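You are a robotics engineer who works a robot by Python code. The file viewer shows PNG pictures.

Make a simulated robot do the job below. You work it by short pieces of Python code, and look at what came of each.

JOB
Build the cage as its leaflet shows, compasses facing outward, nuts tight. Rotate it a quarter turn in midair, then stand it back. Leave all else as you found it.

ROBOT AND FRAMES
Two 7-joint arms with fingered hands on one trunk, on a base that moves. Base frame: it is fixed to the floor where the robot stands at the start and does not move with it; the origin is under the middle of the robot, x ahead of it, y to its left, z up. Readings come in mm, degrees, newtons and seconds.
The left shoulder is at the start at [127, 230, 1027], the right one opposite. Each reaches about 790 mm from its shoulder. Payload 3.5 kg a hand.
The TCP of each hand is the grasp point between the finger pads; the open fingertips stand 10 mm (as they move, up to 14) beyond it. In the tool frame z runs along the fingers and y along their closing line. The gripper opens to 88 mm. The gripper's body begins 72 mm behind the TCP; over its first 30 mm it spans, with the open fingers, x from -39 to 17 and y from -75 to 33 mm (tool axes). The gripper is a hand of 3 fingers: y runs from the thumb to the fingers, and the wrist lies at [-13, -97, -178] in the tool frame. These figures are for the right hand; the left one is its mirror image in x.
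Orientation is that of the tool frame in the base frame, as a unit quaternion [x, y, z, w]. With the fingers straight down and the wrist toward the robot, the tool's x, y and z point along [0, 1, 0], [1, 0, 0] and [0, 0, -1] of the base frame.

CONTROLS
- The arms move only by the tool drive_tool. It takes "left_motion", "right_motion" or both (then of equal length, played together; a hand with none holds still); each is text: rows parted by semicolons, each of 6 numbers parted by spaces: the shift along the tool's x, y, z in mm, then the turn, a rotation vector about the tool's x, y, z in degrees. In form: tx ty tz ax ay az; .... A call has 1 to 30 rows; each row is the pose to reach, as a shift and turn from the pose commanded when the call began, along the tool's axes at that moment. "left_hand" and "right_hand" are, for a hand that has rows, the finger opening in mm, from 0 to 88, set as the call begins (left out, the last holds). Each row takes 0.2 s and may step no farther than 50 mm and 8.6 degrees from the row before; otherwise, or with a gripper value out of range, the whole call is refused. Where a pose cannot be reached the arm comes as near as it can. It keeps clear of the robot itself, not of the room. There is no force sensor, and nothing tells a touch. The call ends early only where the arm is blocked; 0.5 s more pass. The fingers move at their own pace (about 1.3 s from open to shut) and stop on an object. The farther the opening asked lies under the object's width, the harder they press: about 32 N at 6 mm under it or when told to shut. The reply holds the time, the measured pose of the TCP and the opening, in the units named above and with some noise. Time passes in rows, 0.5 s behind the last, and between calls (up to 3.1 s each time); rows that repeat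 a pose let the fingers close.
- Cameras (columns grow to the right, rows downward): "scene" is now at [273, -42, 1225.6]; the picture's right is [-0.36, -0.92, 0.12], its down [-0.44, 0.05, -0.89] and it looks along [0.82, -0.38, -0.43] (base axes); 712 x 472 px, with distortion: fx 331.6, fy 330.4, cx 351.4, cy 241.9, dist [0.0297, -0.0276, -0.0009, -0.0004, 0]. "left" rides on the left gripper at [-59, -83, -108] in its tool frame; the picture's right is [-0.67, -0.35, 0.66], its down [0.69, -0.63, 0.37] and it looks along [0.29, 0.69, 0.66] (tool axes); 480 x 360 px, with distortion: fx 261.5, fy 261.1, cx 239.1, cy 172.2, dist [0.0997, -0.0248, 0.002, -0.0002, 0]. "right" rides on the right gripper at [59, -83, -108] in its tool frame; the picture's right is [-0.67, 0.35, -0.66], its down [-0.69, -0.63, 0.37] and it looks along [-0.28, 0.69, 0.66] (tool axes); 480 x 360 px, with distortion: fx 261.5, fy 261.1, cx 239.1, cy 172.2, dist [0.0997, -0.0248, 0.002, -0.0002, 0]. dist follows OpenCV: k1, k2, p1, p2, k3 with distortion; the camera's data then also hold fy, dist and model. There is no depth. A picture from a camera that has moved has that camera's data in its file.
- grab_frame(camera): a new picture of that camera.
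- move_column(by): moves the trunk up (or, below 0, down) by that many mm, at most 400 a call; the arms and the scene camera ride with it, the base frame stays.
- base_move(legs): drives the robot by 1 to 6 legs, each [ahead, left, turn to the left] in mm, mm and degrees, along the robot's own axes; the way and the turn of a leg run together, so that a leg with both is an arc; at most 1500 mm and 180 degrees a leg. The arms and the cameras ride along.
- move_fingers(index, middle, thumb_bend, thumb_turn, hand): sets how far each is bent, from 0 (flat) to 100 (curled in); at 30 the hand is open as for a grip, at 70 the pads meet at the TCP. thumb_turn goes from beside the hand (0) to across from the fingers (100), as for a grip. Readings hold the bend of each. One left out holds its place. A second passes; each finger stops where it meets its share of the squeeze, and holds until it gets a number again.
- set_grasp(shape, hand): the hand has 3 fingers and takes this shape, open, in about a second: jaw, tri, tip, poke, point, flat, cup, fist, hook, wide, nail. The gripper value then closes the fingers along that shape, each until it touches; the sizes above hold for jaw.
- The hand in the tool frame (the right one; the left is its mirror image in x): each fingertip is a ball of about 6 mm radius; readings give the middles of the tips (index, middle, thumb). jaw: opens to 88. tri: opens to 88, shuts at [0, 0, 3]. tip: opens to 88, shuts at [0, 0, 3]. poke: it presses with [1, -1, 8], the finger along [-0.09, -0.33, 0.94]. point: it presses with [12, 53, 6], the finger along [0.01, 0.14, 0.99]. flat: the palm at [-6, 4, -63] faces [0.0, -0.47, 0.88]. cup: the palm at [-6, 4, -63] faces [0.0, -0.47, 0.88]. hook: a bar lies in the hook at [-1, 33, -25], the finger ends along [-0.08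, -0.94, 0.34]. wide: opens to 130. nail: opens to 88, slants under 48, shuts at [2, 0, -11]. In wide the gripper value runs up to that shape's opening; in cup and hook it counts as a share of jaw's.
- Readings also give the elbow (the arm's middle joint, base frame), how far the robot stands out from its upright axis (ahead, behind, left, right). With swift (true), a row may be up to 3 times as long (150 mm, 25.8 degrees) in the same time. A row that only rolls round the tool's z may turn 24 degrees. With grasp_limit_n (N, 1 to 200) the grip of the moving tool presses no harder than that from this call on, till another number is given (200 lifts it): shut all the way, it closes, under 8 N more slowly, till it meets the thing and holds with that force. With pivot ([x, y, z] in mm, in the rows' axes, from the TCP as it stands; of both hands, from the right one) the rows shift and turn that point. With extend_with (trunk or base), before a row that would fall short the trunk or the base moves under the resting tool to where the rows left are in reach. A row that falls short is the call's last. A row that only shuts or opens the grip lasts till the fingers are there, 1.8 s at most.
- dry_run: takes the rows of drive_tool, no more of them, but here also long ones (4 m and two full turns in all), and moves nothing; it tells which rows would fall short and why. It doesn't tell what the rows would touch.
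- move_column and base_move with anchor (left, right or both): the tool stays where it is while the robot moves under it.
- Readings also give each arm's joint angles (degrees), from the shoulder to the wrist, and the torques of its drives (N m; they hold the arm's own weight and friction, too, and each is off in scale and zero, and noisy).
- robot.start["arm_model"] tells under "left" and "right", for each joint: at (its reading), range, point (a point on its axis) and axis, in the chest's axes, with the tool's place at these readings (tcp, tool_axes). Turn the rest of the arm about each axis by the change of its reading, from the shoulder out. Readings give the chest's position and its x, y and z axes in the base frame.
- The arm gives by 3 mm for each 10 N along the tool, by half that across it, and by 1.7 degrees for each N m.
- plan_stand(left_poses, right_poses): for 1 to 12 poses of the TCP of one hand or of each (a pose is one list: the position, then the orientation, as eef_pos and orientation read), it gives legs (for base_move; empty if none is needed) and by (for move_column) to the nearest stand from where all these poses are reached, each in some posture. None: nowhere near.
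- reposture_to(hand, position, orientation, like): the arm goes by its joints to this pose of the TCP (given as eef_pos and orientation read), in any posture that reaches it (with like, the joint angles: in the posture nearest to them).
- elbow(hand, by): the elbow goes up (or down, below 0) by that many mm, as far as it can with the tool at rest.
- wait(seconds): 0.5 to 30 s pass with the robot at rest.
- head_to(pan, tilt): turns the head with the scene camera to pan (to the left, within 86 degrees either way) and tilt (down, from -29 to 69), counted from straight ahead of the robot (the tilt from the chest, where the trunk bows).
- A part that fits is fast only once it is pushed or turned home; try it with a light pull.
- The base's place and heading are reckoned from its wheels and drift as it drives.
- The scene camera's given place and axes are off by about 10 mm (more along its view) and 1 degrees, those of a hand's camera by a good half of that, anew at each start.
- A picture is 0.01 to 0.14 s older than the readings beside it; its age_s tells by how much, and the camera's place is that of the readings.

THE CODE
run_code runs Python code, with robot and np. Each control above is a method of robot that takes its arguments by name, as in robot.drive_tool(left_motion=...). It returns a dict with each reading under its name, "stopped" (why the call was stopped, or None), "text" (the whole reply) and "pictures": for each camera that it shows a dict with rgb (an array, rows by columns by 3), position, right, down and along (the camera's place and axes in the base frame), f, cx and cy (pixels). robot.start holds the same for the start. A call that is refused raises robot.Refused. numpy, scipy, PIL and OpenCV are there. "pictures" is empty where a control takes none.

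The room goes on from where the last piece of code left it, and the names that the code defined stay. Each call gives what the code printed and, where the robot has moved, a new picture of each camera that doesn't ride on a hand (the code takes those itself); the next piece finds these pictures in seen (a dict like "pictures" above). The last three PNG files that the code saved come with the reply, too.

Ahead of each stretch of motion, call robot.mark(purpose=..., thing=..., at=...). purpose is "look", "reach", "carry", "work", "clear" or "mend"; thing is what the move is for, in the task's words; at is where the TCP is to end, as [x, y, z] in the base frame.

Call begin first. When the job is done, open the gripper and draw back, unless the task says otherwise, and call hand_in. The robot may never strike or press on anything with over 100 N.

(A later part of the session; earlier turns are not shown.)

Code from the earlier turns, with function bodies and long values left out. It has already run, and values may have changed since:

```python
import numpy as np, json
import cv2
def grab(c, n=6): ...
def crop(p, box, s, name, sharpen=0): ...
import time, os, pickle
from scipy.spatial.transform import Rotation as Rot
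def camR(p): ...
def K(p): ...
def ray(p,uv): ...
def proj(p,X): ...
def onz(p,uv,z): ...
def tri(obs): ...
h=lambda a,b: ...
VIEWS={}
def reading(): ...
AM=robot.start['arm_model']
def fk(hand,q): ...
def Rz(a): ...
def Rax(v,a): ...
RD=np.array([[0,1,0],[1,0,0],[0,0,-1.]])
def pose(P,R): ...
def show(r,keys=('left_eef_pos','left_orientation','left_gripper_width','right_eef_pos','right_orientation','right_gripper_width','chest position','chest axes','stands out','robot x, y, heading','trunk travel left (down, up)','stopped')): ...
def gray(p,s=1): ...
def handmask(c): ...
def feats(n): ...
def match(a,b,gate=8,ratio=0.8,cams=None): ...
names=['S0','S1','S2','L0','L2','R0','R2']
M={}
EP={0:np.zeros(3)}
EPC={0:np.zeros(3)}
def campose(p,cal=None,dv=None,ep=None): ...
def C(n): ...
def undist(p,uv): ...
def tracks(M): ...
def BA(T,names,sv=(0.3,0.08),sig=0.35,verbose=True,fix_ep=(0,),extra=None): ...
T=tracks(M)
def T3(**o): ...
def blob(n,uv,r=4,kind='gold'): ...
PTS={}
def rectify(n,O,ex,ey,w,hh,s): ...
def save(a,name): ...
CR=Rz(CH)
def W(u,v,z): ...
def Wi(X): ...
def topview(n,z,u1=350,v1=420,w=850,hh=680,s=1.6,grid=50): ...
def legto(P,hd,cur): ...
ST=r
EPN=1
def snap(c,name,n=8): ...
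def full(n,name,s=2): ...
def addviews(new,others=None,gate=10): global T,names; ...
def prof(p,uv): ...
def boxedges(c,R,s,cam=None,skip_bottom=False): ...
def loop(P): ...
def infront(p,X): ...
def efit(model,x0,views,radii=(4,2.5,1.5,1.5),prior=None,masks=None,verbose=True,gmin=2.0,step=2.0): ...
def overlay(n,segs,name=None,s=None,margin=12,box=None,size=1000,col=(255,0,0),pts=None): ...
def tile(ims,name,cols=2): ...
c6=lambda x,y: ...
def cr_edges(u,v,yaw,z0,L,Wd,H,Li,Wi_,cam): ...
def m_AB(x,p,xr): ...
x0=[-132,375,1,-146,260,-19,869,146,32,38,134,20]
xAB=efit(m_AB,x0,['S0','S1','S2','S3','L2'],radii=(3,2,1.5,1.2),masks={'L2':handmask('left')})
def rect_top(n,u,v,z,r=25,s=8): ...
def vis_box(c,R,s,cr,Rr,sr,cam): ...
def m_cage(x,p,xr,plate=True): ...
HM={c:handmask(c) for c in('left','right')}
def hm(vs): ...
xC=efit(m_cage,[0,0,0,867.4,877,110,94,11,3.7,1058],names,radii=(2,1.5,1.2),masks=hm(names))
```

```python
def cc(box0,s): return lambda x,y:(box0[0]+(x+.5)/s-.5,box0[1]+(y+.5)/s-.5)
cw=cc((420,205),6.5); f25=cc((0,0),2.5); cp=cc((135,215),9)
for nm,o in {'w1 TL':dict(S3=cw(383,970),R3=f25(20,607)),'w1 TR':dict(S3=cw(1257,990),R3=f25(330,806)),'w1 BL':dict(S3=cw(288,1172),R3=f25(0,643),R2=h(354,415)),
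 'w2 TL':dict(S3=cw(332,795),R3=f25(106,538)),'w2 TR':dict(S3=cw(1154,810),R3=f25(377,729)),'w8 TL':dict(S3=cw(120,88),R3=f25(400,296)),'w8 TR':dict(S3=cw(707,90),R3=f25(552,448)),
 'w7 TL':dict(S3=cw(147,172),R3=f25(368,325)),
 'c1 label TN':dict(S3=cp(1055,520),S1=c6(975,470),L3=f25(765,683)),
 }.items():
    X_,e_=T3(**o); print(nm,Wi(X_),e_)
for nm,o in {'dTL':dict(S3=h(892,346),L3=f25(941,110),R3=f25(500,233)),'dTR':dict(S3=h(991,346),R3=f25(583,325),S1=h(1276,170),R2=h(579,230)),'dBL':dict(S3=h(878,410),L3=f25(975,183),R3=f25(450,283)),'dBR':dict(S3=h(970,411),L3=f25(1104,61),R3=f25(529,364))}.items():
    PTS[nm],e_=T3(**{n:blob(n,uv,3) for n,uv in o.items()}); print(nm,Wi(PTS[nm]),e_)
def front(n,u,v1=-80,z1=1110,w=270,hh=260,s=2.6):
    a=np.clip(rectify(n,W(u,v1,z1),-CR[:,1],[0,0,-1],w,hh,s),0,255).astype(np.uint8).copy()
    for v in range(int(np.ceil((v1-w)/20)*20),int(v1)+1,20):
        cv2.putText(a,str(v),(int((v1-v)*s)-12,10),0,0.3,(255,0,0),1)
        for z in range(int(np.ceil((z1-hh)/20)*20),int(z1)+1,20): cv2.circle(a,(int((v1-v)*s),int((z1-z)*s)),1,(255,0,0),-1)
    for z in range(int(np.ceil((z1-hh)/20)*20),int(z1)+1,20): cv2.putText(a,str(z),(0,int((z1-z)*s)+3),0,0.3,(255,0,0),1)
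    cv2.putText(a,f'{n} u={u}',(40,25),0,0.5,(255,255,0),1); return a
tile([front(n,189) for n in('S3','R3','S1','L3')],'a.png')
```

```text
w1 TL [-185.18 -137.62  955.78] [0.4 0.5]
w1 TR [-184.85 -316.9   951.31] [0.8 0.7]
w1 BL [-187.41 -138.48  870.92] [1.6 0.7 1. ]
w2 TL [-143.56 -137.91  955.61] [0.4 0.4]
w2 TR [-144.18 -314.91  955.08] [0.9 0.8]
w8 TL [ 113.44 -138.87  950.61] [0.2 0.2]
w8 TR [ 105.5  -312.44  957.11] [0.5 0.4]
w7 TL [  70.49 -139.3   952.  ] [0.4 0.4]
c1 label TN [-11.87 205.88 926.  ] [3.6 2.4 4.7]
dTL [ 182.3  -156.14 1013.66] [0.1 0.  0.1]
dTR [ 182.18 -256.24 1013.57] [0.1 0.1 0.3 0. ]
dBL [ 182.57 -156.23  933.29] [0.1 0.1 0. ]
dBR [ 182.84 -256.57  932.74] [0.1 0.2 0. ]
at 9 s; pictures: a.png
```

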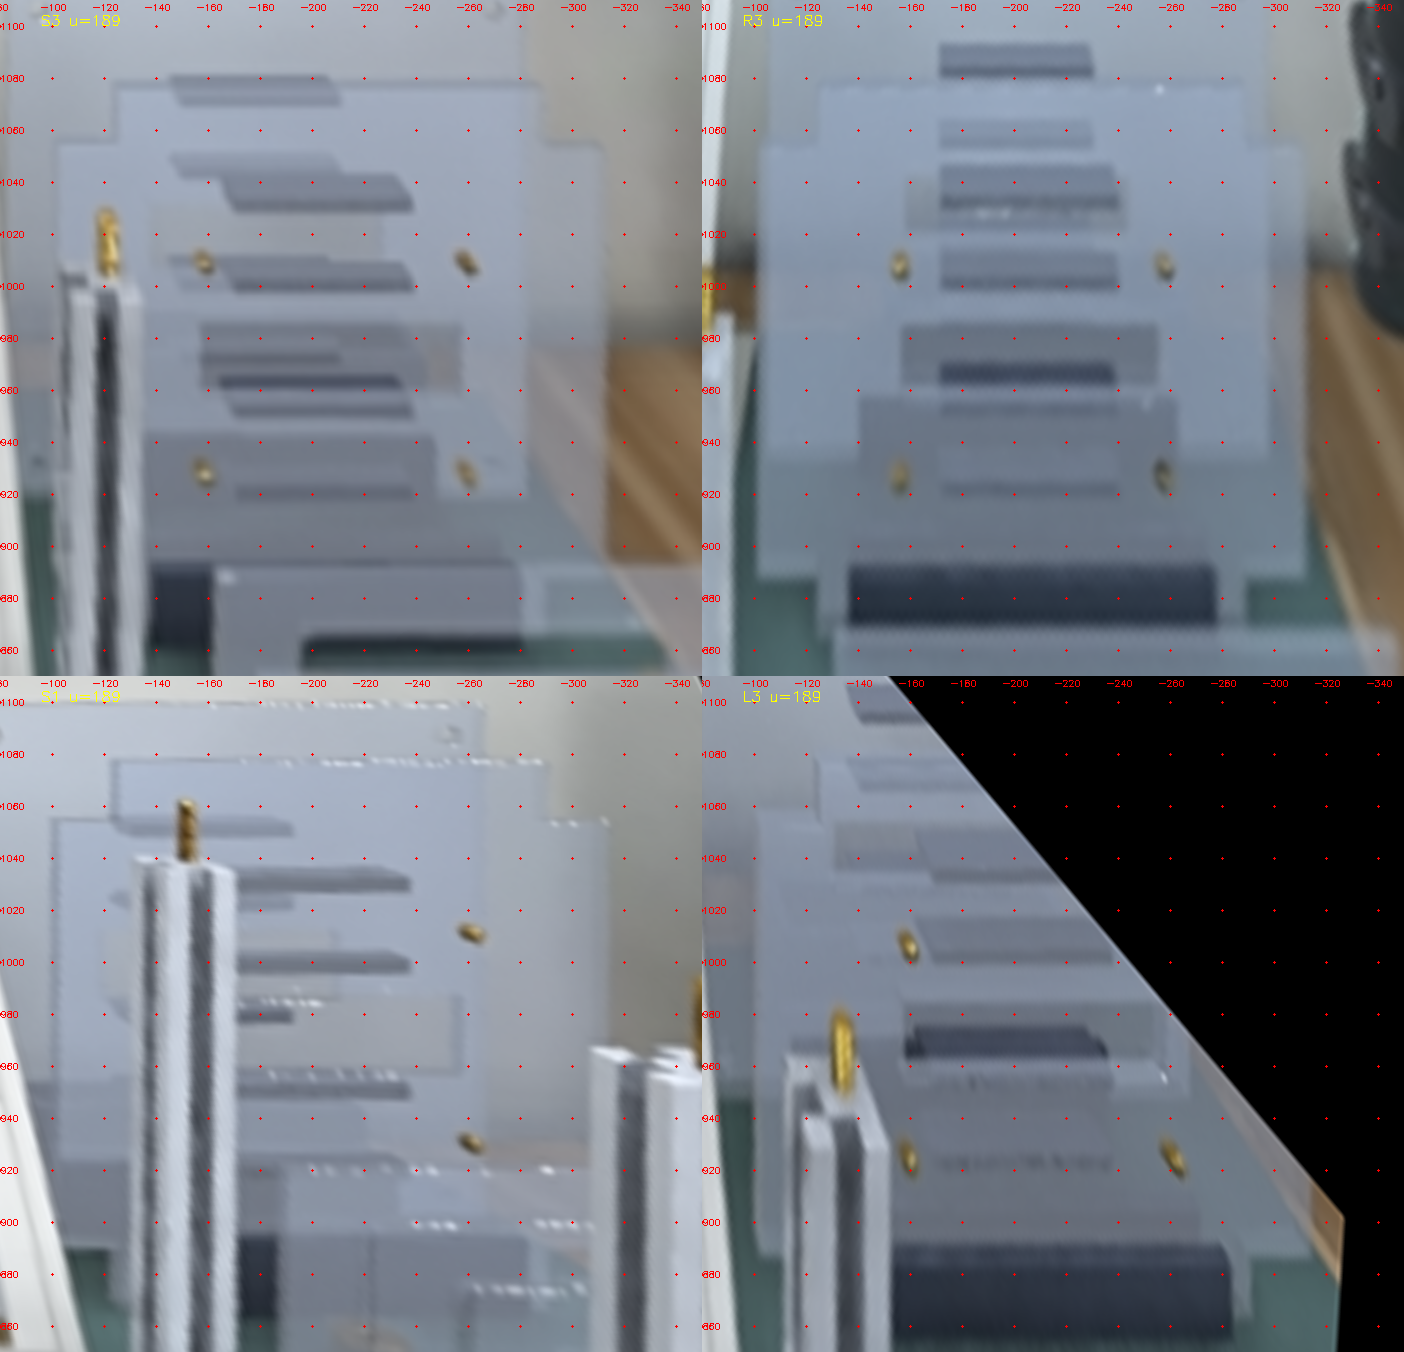

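```python
import re
# cage frame (u,v,z) <-> robot odometry frame
def c2o(P,R=None,ep=None):
    ep=EPN if ep is None else ep; e=EP[ep]; c=EPC[ep]; E=Rz(e[2])
    Po=E.T@(W(*P)-c-np.array([e[0],e[1],0]))+c
    return Po if R is None else (Po,E.T@CR@R)
def o2c(P,R=None,ep=None):
    ep=EPN if ep is None else ep; e=EP[ep]; c=EPC[ep]; E=Rz(e[2])
    Pc=Wi(E@(np.array(P,float)-c)+c+np.array([e[0],e[1],0]))
    return Pc if R is None else (Pc,CR.T@E@R)
def meas(hand,st=None,ep=None):
    st=ST if st is None else st
    return o2c(st[hand+'_eef_pos'],Rot.from_quat(st[hand+'_orientation']).as_matrix(),ep)
def chest_now(): return o2c(ST['chest position'],np.array(ST['chest axes']).T)
def chest_at(u,v,hd,c):
    x=np.interp(c,[-100,0,150,355],[115,70,5,-60]); z=np.interp(c,[-100,0,150,355],[897,1009,1174,1390]); pt=np.interp(c,[-100,0,150,355],[27,19.1,6.6,0])
    return np.array([u,v,z])+Rz(hd)@[x,0,0],Rz(hd)@Rax([0,1,0],pt)
_A={hd:(np.array(AM[hd]['axis'])/np.linalg.norm(AM[hd]['axis'],axis=1)[:,None],np.array(AM[hd]['point']),np.array(AM[hd]['at']),np.array(AM[hd]['range']),np.array(AM[hd]['tcp']),camR(dict(zip(('right','down','along'),np.array(AM[hd]['tool_axes']))))) for hd in('left','right')}
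def fkj(hand,q):
    ax,pt,at,rg,tcp,TA=_A[hand]; Rs=Rot.from_rotvec(ax*np.radians(q-at)[:,None]).as_matrix(); R=np.eye(3); t=np.zeros(3); P=[];A=[]
    for i in range(7):
        P.append(R@pt[i]+t);A.append(R@ax[i]); t=R@(pt[i]-Rs[i]@pt[i])+t; R=R@Rs[i]
    X=R@tcp+t; P=np.array(P);A=np.array(A)
    return X,R@TA,P,np.r_[np.cross(A,X-P).T,A.T]
def ik(hand,P,R,q0,chest,it=60,mar=4):
    cp_,cR=chest; Pd=cR.T@(np.array(P,float)-cp_); Rd=cR.T@R; q=np.array(q0,float); rg=_A[hand][3]; mid=rg.mean(1); hw=(rg[:,1]-rg[:,0])/2
    for i in range(it):
        X,Rc,pts,J=fkj(hand,q); e=np.r_[Pd-X,Rot.from_matrix(Rd@Rc.T).as_rotvec()*200]; J=J.copy(); J[3:]*=200
        w=np.ones(7)
        for _ in range(2):
            Jw=J*w; Ji=Jw.T@np.linalg.inv(Jw@Jw.T+100*np.eye(6)); z=-0.15*((q-mid)/hw)**5*(i<it-10)
            dq=w*(Ji@e+(np.eye(7)-Ji@Jw)@z); dq=np.degrees(dq); qn=q+dq
            w=np.where((qn<rg[:,0]+mar)|(qn>rg[:,1]-mar),0.02,w)
        dq*=min(1,15/np.abs(dq).max()); q=np.clip(q+dq,rg[:,0]+mar,rg[:,1]-mar)
    X,Rc,pts,J=fkj(hand,q)
    return q,np.linalg.norm(Pd-X),np.degrees(Rot.from_matrix(Rd@Rc.T).magnitude()),pts@cR.T+cp_
def TD(yaw,pitch=0,lean=0):
    # tool down, tool y along heading yaw (cage frame); pitch: about tool y ; lean: about tool x
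    return Rz(yaw)@RD@Rax([0,1,0],pitch)@Rax([1,0,0],lean)
def chain(hand,wps,q0,chest,n=6,verbose=True):
    q=np.array(q0,float); cp_,cR=chest; X,R,_,_=fkj(hand,q); P0,R0=cR@X+cp_,cR@R; out=[]
    for P,R in wps:
        rv=Rot.from_matrix(R@R0.T).as_rotvec(); worst=0
        for s in np.linspace(0,1,n+1)[1:]:
            q,ep_,er,pts=ik(hand,P0+s*(np.array(P)-P0),Rot.from_rotvec(rv*s).as_matrix()@R0,q,chest,it=20 if s<1 else 35); worst=max(worst,ep_+3*er)
        P0,R0=np.array(P,float),R; out.append((q,worst))
        if verbose: print(np.round(P),'q',np.round(q),'err %.1f %.1f worst %.1f'%(ep_,er,worst),'elbow',np.round(pts[3]),'wrist',np.round(pts[5]))
    return out
print(chest_now()[0], meas('left')[0], meas('right')[0])
for c in(0,80):
    print('col',c); ch=chest_at(-559,22,0,c)
    chain('left',[([-130,255,960],TD(-109)),([-130,255,892],TD(-109)),([15,-40,1000],TD(-90)),([15,-40,902],TD(-90)),([15,40,902],TD(-90)),([-115,378,892],TD(-90)),([45,218,930],TD(-90)),([45,380,930],TD(-90)),([0,-40,1050],TD(-90)),([0,120,1120],TD(0)),([45,218,1050],TD(90)),([45,218,930],TD(90)),([45,380,930],TD(90))],ST['left_joint angles'],ch)
```

```text
[-553.04   21.42 1174.1 ] [ -94.86   74.65 1281.1 ] [-167.7  -227.37 1256.7 ]
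col 0
[-130  255  960] q [  64.   88.  -20.  113.  160. -101.  -23.] err 25.1 10.0 worst 55.2 elbow [-311.  535. 1024.] wrist [-101.  367. 1127.]
[-130  255  892] q [  62.   82.  -25.  115.  158. -104.  -26.] err 0.0 0.0 worst 45.3 elbow [-293.  527.  993.] wrist [ -86.  342. 1070.]
[  15  -40 1000] q [ 108.   27.  -40.   66.  129. -107.    7.] err 0.0 0.0 worst 0.0 elbow [-127.  253. 1037.] wrist [  28.   57. 1178.]
[ 15 -40 902] q [  95.   25.  -39.   74.  117. -101.    3.] err 0.0 0.0 worst 0.0 elbow [-131.  266.  963.] wrist [  28.   57. 1080.]
[ 15  40 902] q [  90.   38.  -39.   83.  125. -102.    1.] err 0.0 0.0 worst 0.0 elbow [-142.  336.  961.] wrist [  28.  137. 1080.]
[-115  378  892] q [  32.   87.    5.  103.  160. -110.  -26.] err 0.0 0.0 worst 0.0 elbow [-366.  554.  987.] wrist [-102.  475. 1070.]
[ 45 218 930] q [  87.   57.  -34.   75.  145. -115.  -12.] err 0.0 0.0 worst 0.0 elbow [-180.  426.  990.] wrist [  58.  315. 1108.]
[ 45 380 930] q [  86.   68.  -35.   57.  160. -132.  -26.] err 0.0 0.0 worst 0.0 elbow [-213.  468. 1013.] wrist [  58.  477. 1108.]
[   0  -40 1050] q [ 113.   27.  -38.   64.  133. -113.   13.] err 0.0 0.0 worst 0.0 elbow [-131.  246. 1066.] wrist [  13.   57. 1228.]
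[   0  120 1120] q [ 137.   60.  -72.   92.  128. -115.  101.] err 0.0 0.0 worst 0.0 elbow [-209.  374. 1189.] wrist [ -97.  133. 1298.]
[  45  218 1050] q [ 155.   42. -130.   70.  160. -127.  168.] err 4.7 3.1 worst 13.8 elbow [-218.  279. 1238.] wrist [  24.  125. 1225.]
[ 45 218 930] q [ 149.   38. -137.   79.  153. -107.  167.] err 0.0 0.0 worst 8.0 elbow [-194.  266. 1211.] wrist [  32.  121. 1108.]
[ 45 380 930] q [ 137.   67. -121.   85.  132. -118.  165.] err 0.0 0.0 worst 0.0 elbow [-217.  412. 1166.] wrist [  32.  283. 1108.]
col 80
[-130  255  960] q [  65.   78.  -41.  108.  155. -100.  -34.] err 0.0 0.0 worst 0.0 elbow [-310.  517. 1093.] wrist [ -86.  343. 1138.]
[-130  255  892] q [ 53.  72. -35. 107. 145. -98. -37.] err 0.0 0.0 worst 0.0 elbow [-315.  514. 1040.] wrist [ -86.  343. 1070.]
[  15  -40 1000] q [  93.   21.  -40.   60.  119. -100.   -5.] err 0.0 0.0 worst 0.0 elbow [-164.  246. 1078.] wrist [  28.   57. 1178.]
[ 15 -40 902] q [ 81.  17. -38.  62. 107. -95. -12.] err 0.0 0.0 worst 0.0 elbow [-178.  245. 1010.] wrist [  28.   57. 1080.]
[ 15  40 902] q [  75.   28.  -36.   72.  113. -100.  -12.] err 0.0 0.0 worst 0.0 elbow [-186.  311.  998.] wrist [  28.  137. 1080.]
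[-115  378  892] q [  32.   76.  -11.   97.  146. -105.  -36.] err 0.0 0.0 worst 0.0 elbow [-379.  541. 1028.] wrist [-102.  475. 1070.]
[ 45 218 930] q [  74.   45.  -30.   64.  132. -113.  -24.] err 0.0 0.0 worst 0.0 elbow [-206.  396. 1029.] wrist [  58.  315. 1108.]
[ 45 380 930] q [  74.   52.  -22.   42.  140. -132.  -37.] err 0.0 0.0 worst 0.0 elbow [-220.  428. 1054.] wrist [  58.  477. 1108.]
[   0  -40 1050] q [  97.   22.  -37.   63.  122. -107.    2.] err 0.0 0.0 worst 0.0 elbow [-163.  245. 1099.] wrist [  13.   57. 1228.]
[   0  120 1120] q [ 117.   57.  -71.   98.  113. -105.  100.] err 0.0 0.0 worst 0.0 elbow [-219.  384. 1232.] wrist [ -97.  133. 1298.]
[  45  218 1050] q [ 135.   36. -125.   64.  154. -121.  168.] err 0.0 0.0 worst 0.0 elbow [-210.  267. 1276.] wrist [  32.  121. 1228.]
[ 45 218 930] q [ 126.   32. -130.   69.  143. -103.  168.] err 0.0 0.0 worst 0.0 elbow [-186.  262. 1230.] wrist [  32.  121. 1108.]
[ 45 380 930] q [ 114.   59. -113.   76.  122. -109.  162.] err 0.0 0.0 worst 0.0 elbow [-214.  400. 1199.] wrist [  32.  283. 1108.]
at 9 s; pictures: none, as the robot has not moved
```

```python
t0=time.time()
r=robot.dry_run(left_motion='0 0 0 0 0 0'); print(r, time.time()-t0)
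t0=time.time()
r=robot.dry_run(left_motion='1000 0 0 0 0 0'); print(r, time.time()-t0)
print(ST['left_eef_pos'],ST['left_orientation'],ST['left_fingertips'])
```

```text
{'stopped': None, 'text': 'every row is in reach\nleft fingertips at the last pose, as now bent (base frame): [[710.0, -92.0, 1280.0], [710.0, -78.0, 1279.0], [611.0, -98.0, 1281.0]]', 'every row is in reach': '', 'left fingertips at the last pose, as now bent (base frame)': [[710.0, -92.0, 1280.0], [710.0, -78.0, 1279.0], [611.0, -98.0, 1281.0]], 'pictures': {}} 0.11066031455993652
{'stopped': None, 'text': 'left hand would fall short: row 1 (row 1: the arm is stretched; short by 401.0 mm and 0.0 degrees; no clear posture reaches the last pose from here; it does with the base 318.0 mm ahead and 318.0 to the left and the trunk moved by 150.0; with extend_with the robot looks for a place from which the rows are in reach)\nleft fingertips at the last pose, as now bent (base frame): [[594.0, 901.0, 1280.0], [593.0, 915.0, 1279.0], [495.0, 895.0, 1282.0]]', 'left hand would fall short': 'row 1 (row 1: the arm is stretched; short by 401.0 mm and 0.0 degrees; no clear posture reaches the last pose from here; it does with the base 318.0 mm ahead and 318.0 to the left and the trunk moved by 150.0; with extend_with the robot looks for a place from which the rows are in reach)', 'left fingertips at the last pose, as now bent (base frame)': [[594.0, 901.0, 1280.0], [593.0, 915.0, 1279.0], [495.0, 895.0, 1282.0]], 'pictures': {}} 1.3631644248962402
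[662.5, -93.6, 1281.1] [0.664, 0.747, -0.001, -0.001] [[-4.8, 48.2, 1.9], [8.8, 49.7, 2.6], [0.6, -49.4, 0.0]]
at 9 s; pictures: scene
```

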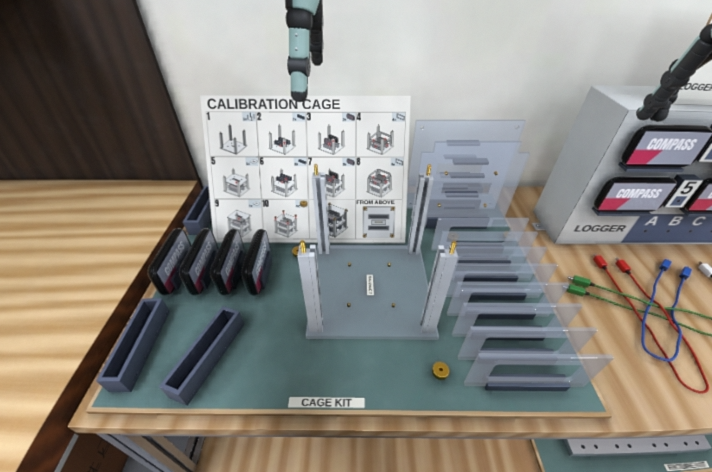

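```python
from scipy.spatial.transform import Slerp
CMD={}
rng=np.random.default_rng(0)
def sync(hand):
    rows=[np.array(v,float) for v in([1500,0,0],[0,1500,0],[0,0,-1500])]+[rng.uniform(-4,4,3) for _ in range(8)]
    F=np.array(ST[hand+'_fingertips']); A=[];B=[]
    for t in rows:
        r=robot.dry_run(**{hand+'_motion':'%.3f %.3f %.3f 0 0 0'%tuple(t)})
        A.append(F+t);B.append(r[hand+' fingertips at the last pose, as now bent (base frame)'])
    A=np.concatenate(A);B=np.concatenate(B); a,b=A.mean(0),B.mean(0)
    R=Rot.align_vectors(B-b,A-a)[0].as_matrix(); P=(B[9:]-A[9:]@R.T).mean(0)
    CMD[hand]=(P,R)
    Pm=np.array(ST[hand+'_eef_pos']); Rm=Rot.from_quat(ST[hand+'_orientation']).as_matrix()
    print(hand,'cmd',o2c(P),'meas-cmd',Pm-P,np.degrees(Rot.from_matrix(Rm@R.T).as_rotvec()))
def cmd(hand): return o2c(*CMD[hand])
def plan(hand,wps,start=None,v=42,w=7.8,acc=14,blend=25):
    """wps: (P,R[,vmax[,blend]]) in cage frame -> list of poses, one for each 0.2 s"""
    P0,R0=cmd(hand) if start is None else start
    Ps=[np.array(P0,float)];Rs=[R0];V=[];Bl=[0]
    for wp in wps:
        Ps.append(np.array(wp[0],float));Rs.append(Rs[-1] if wp[1] is None else wp[1]);V.append(wp[2] if len(wp)>2 and wp[2] else v);Bl.append(wp[3] if len(wp)>3 else blend)
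    n=len(V); rv=[Rot.from_matrix(Rs[i+1]@Rs[i].T).as_rotvec() for i in range(n)]
    Ls=[max(np.linalg.norm(Ps[i+1]-Ps[i]),np.degrees(np.linalg.norm(rv[i]))*v/w,1e-6) for i in range(n)]
    S=np.r_[0,np.cumsum(Ls)]
    def lin(s):
        i=min(max(np.searchsorted(S,s,'right')-1,0),n-1); f=(s-S[i])/Ls[i]
        return Ps[i]+f*(Ps[i+1]-Ps[i]),Rot.from_rotvec(rv[i]*f).as_matrix()@Rs[i]
    def mix(a,b,f): return a[0]+f*(b[0]-a[0]),Rot.from_rotvec(Rot.from_matrix(b[1]@a[1].T).as_rotvec()*f).as_matrix()@a[1]
    def at(s):
        for k in range(1,n):
            b=min(Bl[k],Ls[k-1]/2,Ls[k]/2)
            if b>0 and abs(s-S[k])<b:
                f=(s-S[k]+b)/(2*b); m=(Ps[k],Rs[k])
                return mix(mix(lin(S[k]-b),m,f),mix(m,lin(S[k]+b),f),f)
        return lin(s)
    ss=np.linspace(0,S[-1],max(int(S[-1]*2),20)); vv=np.array(V,float)[np.clip(np.searchsorted(S,ss,'right')-1,0,n-1)]
    for k in range(1,n):
        if Bl[k]<5: vv[np.abs(ss-S[k]).argmin()]=min(4,V[k],V[k-1])
    vv[0]=min(vv[0],6);vv[-1]=min(vv[-1],4); ds=ss[1]-ss[0]
    for i in range(1,len(ss)): vv[i]=min(vv[i],np.sqrt(vv[i-1]**2+2*acc*ds))
    for i in range(len(ss)-2,-1,-1): vv[i]=min(vv[i],np.sqrt(vv[i+1]**2+2*acc*ds))
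    tt=np.r_[0,np.cumsum(ds*2/(vv[1:]+vv[:-1]))]; N=max(int(np.ceil(tt[-1]-1e-6)),1)
    return [at(s) for s in np.interp(np.arange(1,N+1)/N*tt[-1],tt,ss)]
def rows_of(hand,poses):
    P0,R0=CMD[hand]; out=[]
    for P,R in poses:
        Po,Ro=c2o(P,R); out.append(' '.join('%.3f'%x for x in np.r_[R0.T@(Po-P0),np.degrees(Rot.from_matrix(R0.T@Ro).as_rotvec())]))
    return '; '.join(out)
def dry(hand,poses):
    if len(poses)>30: poses=[poses[int(round(i))] for i in np.linspace(0,len(poses)-1,30)]
    t=robot.dry_run(**{hand+'_motion':rows_of(hand,poses)})['text'].split('\n')[0]; print('dry',hand,len(poses),t); return t.startswith('every')
LOG=[]
def status(hand):
    P,R=meas(hand); Pc,Rc=cmd(hand)
    print(f't={ST["time_s"]} {hand} at',P,'meas-cmd',P-Pc,np.degrees(Rot.from_matrix(R@Rc.T).as_rotvec()),'grip',ST[hand+'_gripper_width'],'q',np.round(ST[hand+'_joint angles']),'elbow',np.round(o2c(ST[hand+'_elbow'])))
def run(left=None,right=None,lg=None,rg=None,quiet=False,**kw):
    global ST
    job={h_:list(p) for h_,p in(('left',left),('right',right)) if p}; N=max(len(p) for p in job.values())
    for p in job.values(): p+= [p[-1]]*(N-len(p))
    k=int(np.ceil(N/30)); cuts=np.round(np.linspace(0,N,k+1)).astype(int)
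    for a,b in zip(cuts[:-1],cuts[1:]):
        args=dict(kw)
        for h_,p in job.items():
            args[h_+'_motion']=rows_of(h_,p[a:b]); g=lg if h_=='left' else rg
            if g is not None and a==0: args[h_+'_hand']=g
        r=robot.drive_tool(**args); ST={k_:v_ for k_,v_ in r.items() if k_!='pictures'}
        for h_,p in job.items(): CMD[h_]=c2o(*p[b-1])
        LOG.append((ST,dict(CMD),EPN))
        extra=[l for l in r['text'].split('\n') if l.split(':')[0] not in robot.start]
        if extra: print('NOTE',extra)
        if r['stopped']:
            print('STOPPED',r['stopped'])
            for h_ in job: sync(h_);status(h_)
            raise RuntimeError('stopped')
    if not quiet:
        for h_ in job: status(h_)
    return r
def go(hand,wps,grip=None,check=True,**kw):
    pk={k:kw.pop(k) for k in('v','w','acc','blend') if k in kw}
    p=plan(hand,wps,**pk)
    if check and not dry(hand,p): raise RuntimeError('not in reach')
    return run(**{hand:p,hand[0]+'g':grip},**kw)
def setgrip(hand,g,**kw): return run(**{hand:[cmd(hand)],hand[0]+'g':g},**kw)
def mark(purpose,thing,P): robot.mark(purpose=purpose,thing=thing,at=[round(float(x),1) for x in c2o(P)])
def upd(r):
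    global ST
    ST={k_:v_ for k_,v_ in r.items() if k_!='pictures'}
    if r['stopped']: print('STOPPED',r['stopped'])
    return r
sync('left');sync('right')
cB=np.array([xAB[3],xAB[4],0]); yB=xAB[5]; gB=cB+Rz(yB)@[15,0,0]
p=plan('left',[(gB+[0,0,1040],TD(-90+yB))]); print(len(p),[np.round(a[0]) for a in p]); dry('left',p)
```

```text
left cmd [ -96.11   75.73 1281.85] meas-cmd [ 1.37 -0.93 -0.75] [-0.02  0.07  0.06]
right cmd [-168.94 -225.67 1257.77] meas-cmd [ 1.43 -1.55 -1.07] [ 0.1   0.02 -0.05]
17 [array([ -97.,   79., 1277.]), array([ -98.,   87., 1266.]), array([-101.,   99., 1251.]), array([-103.,  111., 1235.]), array([-106.,  123., 1218.]), array([-108.,  136., 1201.]), array([-110.,  148., 1185.]), array([-113.,  160., 1168.]), array([-115.,  173., 1152.]), array([-118.,  185., 1135.]), array([-120.,  198., 1118.]), array([-123.,  210., 1102.]), array([-125.,  222., 1085.]), array([-128.,  235., 1069.]), array([-130.,  246., 1054.]), array([-131.,  253., 1044.]), array([-132.,  256., 1040.])]
dry left 17 every row is in reach
at 9 s; pictures: scene
```

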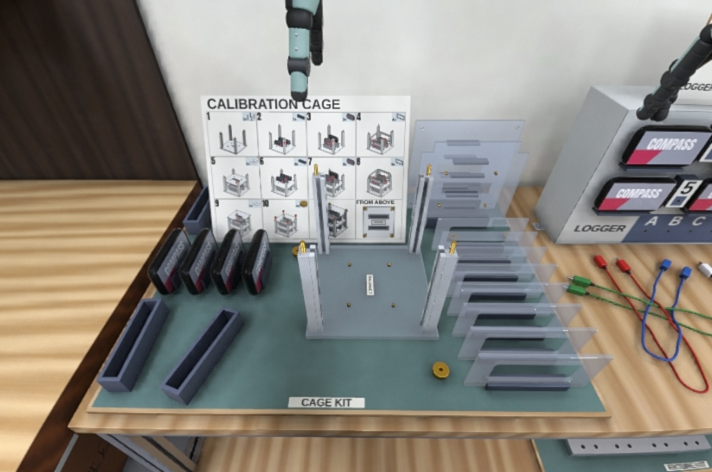

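```python
mark('reach','holder 1',gB+[0,0,960])
upd(robot.move_column(by=-70)); sync('left');sync('right'); print(chest_now())
go('left',[([-115,210,1130],TD(-60)),(gB+[0,0,1010],TD(-90+yB)),(gB+[0,0,965],None)],grip=58,blend=60)
upd(robot.head_to(pan=14,tilt=30))
snap('scene','S4');snap('left','L4')
full('S4','a.png');full('L4','b.png',2.5); print(ST['left_fingertips'])
```

```text
left cmd [ -95.97   75.67 1211.97] meas-cmd [-0.68 -1.58  0.63] [-0.01 -0.09 -0.02]
right cmd [-168.94 -225.69 1187.85] meas-cmd [ 0.23 -0.72  0.25] [ 0.1   0.02 -0.05]
(array([-526.63,   20.8 , 1099.9 ]), array([[ 0.98,  0.  ,  0.2 ],
       [-0.  ,  1.  , -0.  ],
       [-0.2 ,  0.  ,  0.98]]))
dry left 18 every row is in reach
NOTE ["left joints allow a turn about the tool's z of: [10.0, -150.0]"]
t=14.8 left at [-131.98  253.88  967.2 ] meas-cmd [-0.25 -2.    2.2 ] [-0.14 -0.09  0.17] grip 60.4 q [ 83.  86. -66. 109. 159. -88. -46.] elbow [-320.  520. 1154.]
[[-5.3, 34.9, 3.5], [8.6, 34.4, 2.7], [0.6, -35.4, 3.0]]
at 16 s; pictures: scene, a.png, b.png
```

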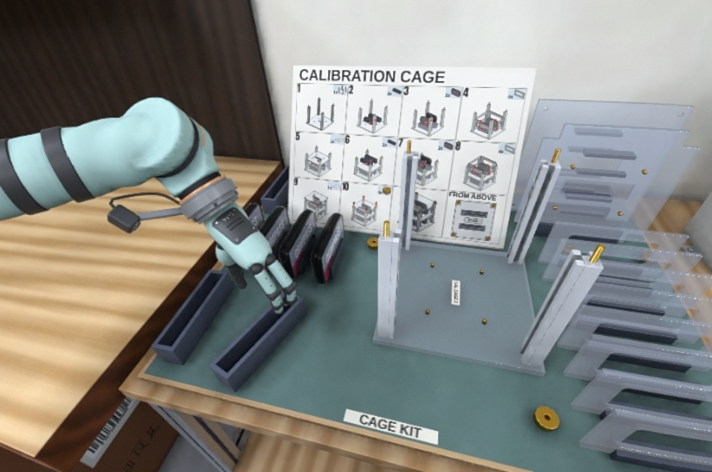

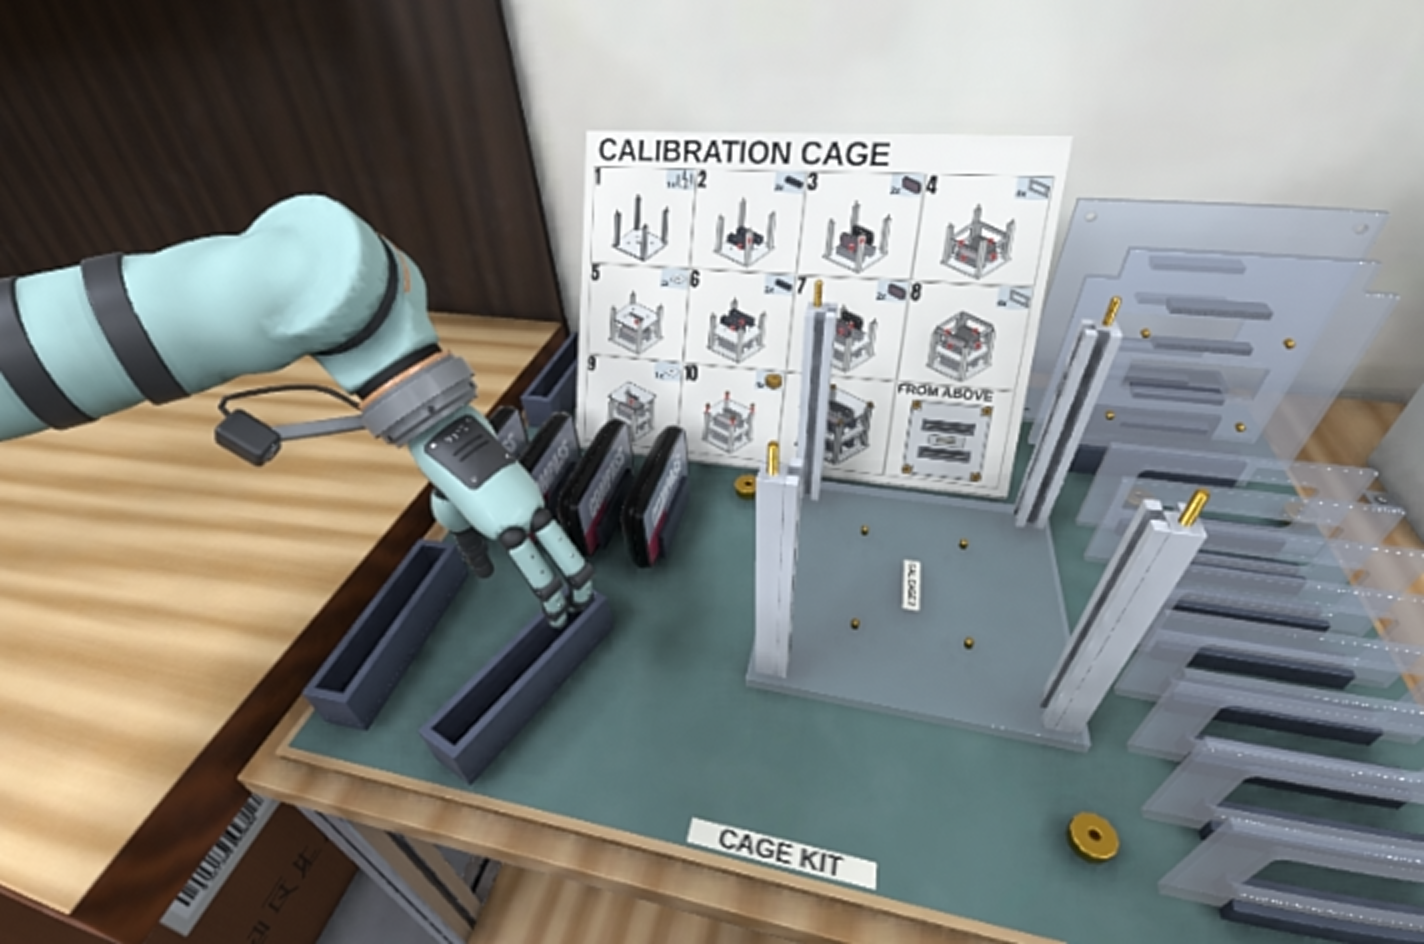

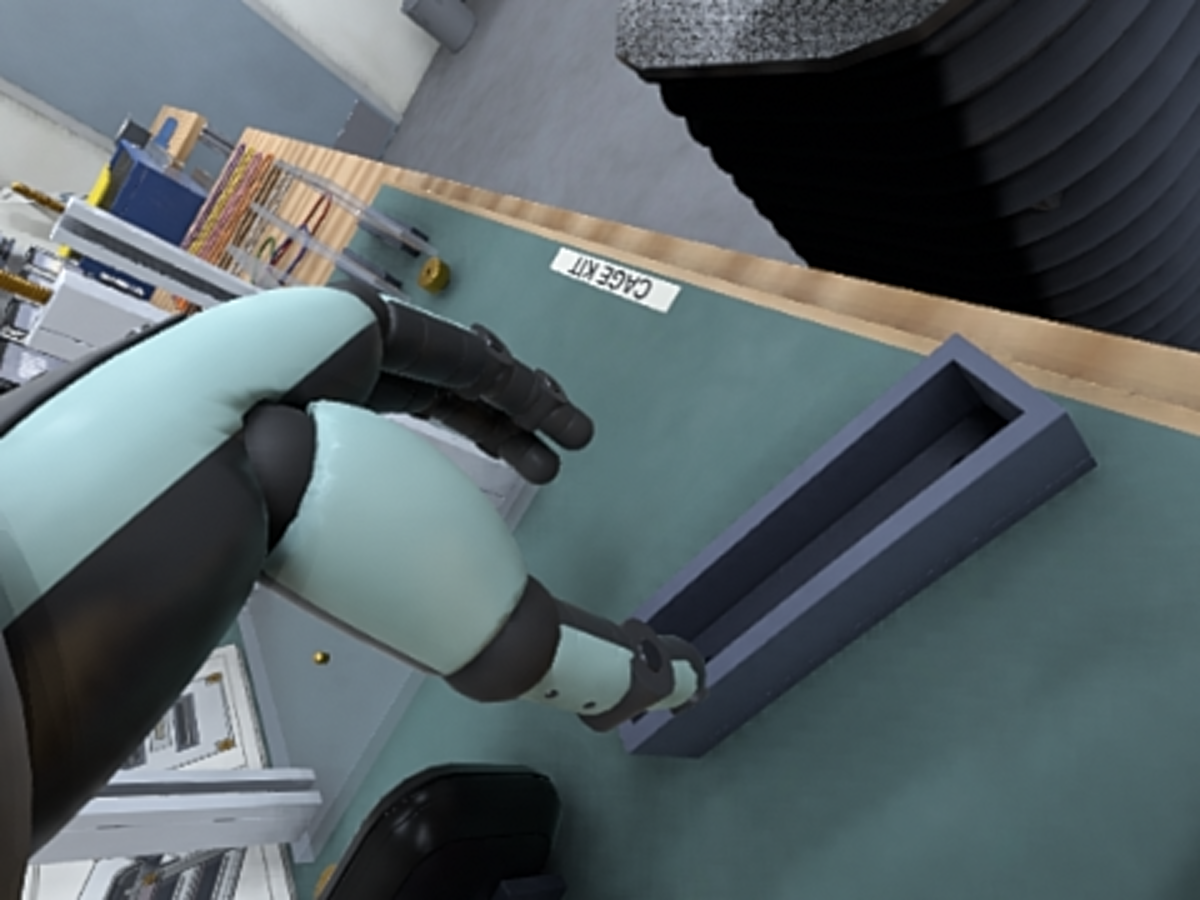

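```python
addviews(['S4','L4']); print({k:len(v) for k,v in M.items() if k[1]=='L4'})
X,e=BA(T,names)
P,R=meas('left'); cp_,cR=chest_now(); Xf,Rf,pts,_=fkj('left',np.array(ST['left_joint angles'])); pts=pts@cR.T+cp_
print('fk err',cR@Xf+cp_-P, 'joints in tool',(pts-P)@R, 'elbow read',(o2c(ST['left_elbow'])-P)@R)
Wm=lambda A:np.array([W(*a) for a in np.atleast_2d(A)])
tool=lambda A,P=P,R=R:Wm(np.atleast_2d(A)@R.T+P)
tips=tool(ST['left_fingertips']); camp=tool([-59,-83,-108])
segs=[(W(*pts[i]),W(*pts[i+1])) for i in range(3,6)]+[(W(*pts[6]),W(*P))]
overlay('S4',segs,'a.png',box=(0,80,330,330),s=4,pts=np.r_[tips,camp,Wm(pts[4:])])
overlay('L4',segs[-1:],'b.png',box=(150,100,330,320),s=5,pts=tips)
p=C('S4'); print([round(np.linalg.norm((x-p['position'])@camR(p)[:,2])/331.6,2) for x in np.r_[Wm(pts[4:]),camp]])
```

```text
{('S0', 'L4'): 22, ('S1', 'L4'): 9, ('S2', 'L4'): 11, ('L0', 'L4'): 6, ('L2', 'L4'): 6, ('R0', 'L4'): 13, ('R2', 'L4'): 19, ('S3', 'L4'): 21, ('L3', 'L4'): 4, ('R3', 'L4'): 2, ('S4', 'L4'): 31}
tracks 1881 median err 0.2232406724724327 inl 0.830888551677626
scene [-9.27  9.13  3.41 -0.16 -0.67 -0.48] +- [0.55 1.09 0.68 0.07 0.08 0.09]
left [ 3.58  1.45 -6.67 -0.84  0.1   0.24] +- [1.01 0.64 0.78 0.08 0.09 0.09]
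right [-2.87  1.08 -5.13 -0.39 -0.47 -0.82] +- [0.81 1.03 0.85 0.09 0.08 0.1 ]
S0 [-0.13 -0.01 -0.12 -0.02  0.02 -0.03] | S1 [-0.16 -0.11  0.07  0.    0.    0.04] | S2 [ 0.2   0.1  -0.21  0.03  0.01 -0.01] | L0 [-0.09 -0.06  0.02 -0.   -0.08  0.04] | L2 [ 0.07  0.04  0.07 -0.01  0.04  0.01] | R0 [-0.01  0.25  0.14  0.04  0.   -0.01] | R2 [ 0.08 -0.1   0.13 -0.08  0.01 -0.05] | S3 [ 0.22  0.08  0.17 -0.   -0.03 -0.01] | L3 [ 0.17 -0.03 -0.08  0.01  0.1  -0.04] | R3 [-0.09 -0.14 -0.28  0.02 -0.03  0.03] | S4 [-0.15 -0.03  0.1  -0.01 -0.02  0.01] | L4 [-0.12  0.05 -0.03 -0.03 -0.06 -0.01] | {1: array([-1.28,  2.95,  0.13])}
fk err [-3.04  2.09  0.18] joints in tool [[-319.69  171.97 -124.01]
 [-318.59  105.77 -136.76]
 [-310.87   16.93 -150.98]
 [-264.1  -187.86 -184.81]
 [-168.86 -176.54 -185.78]
 [   8.55  -97.43 -178.25]
 [   8.65  -64.4  -134.28]] elbow read [-265.02 -188.84 -187.37]
[np.float64(0.85), np.float64(1.08), np.float64(1.12), np.float64(1.08)]
at 16 s; pictures: a.png, b.png
```

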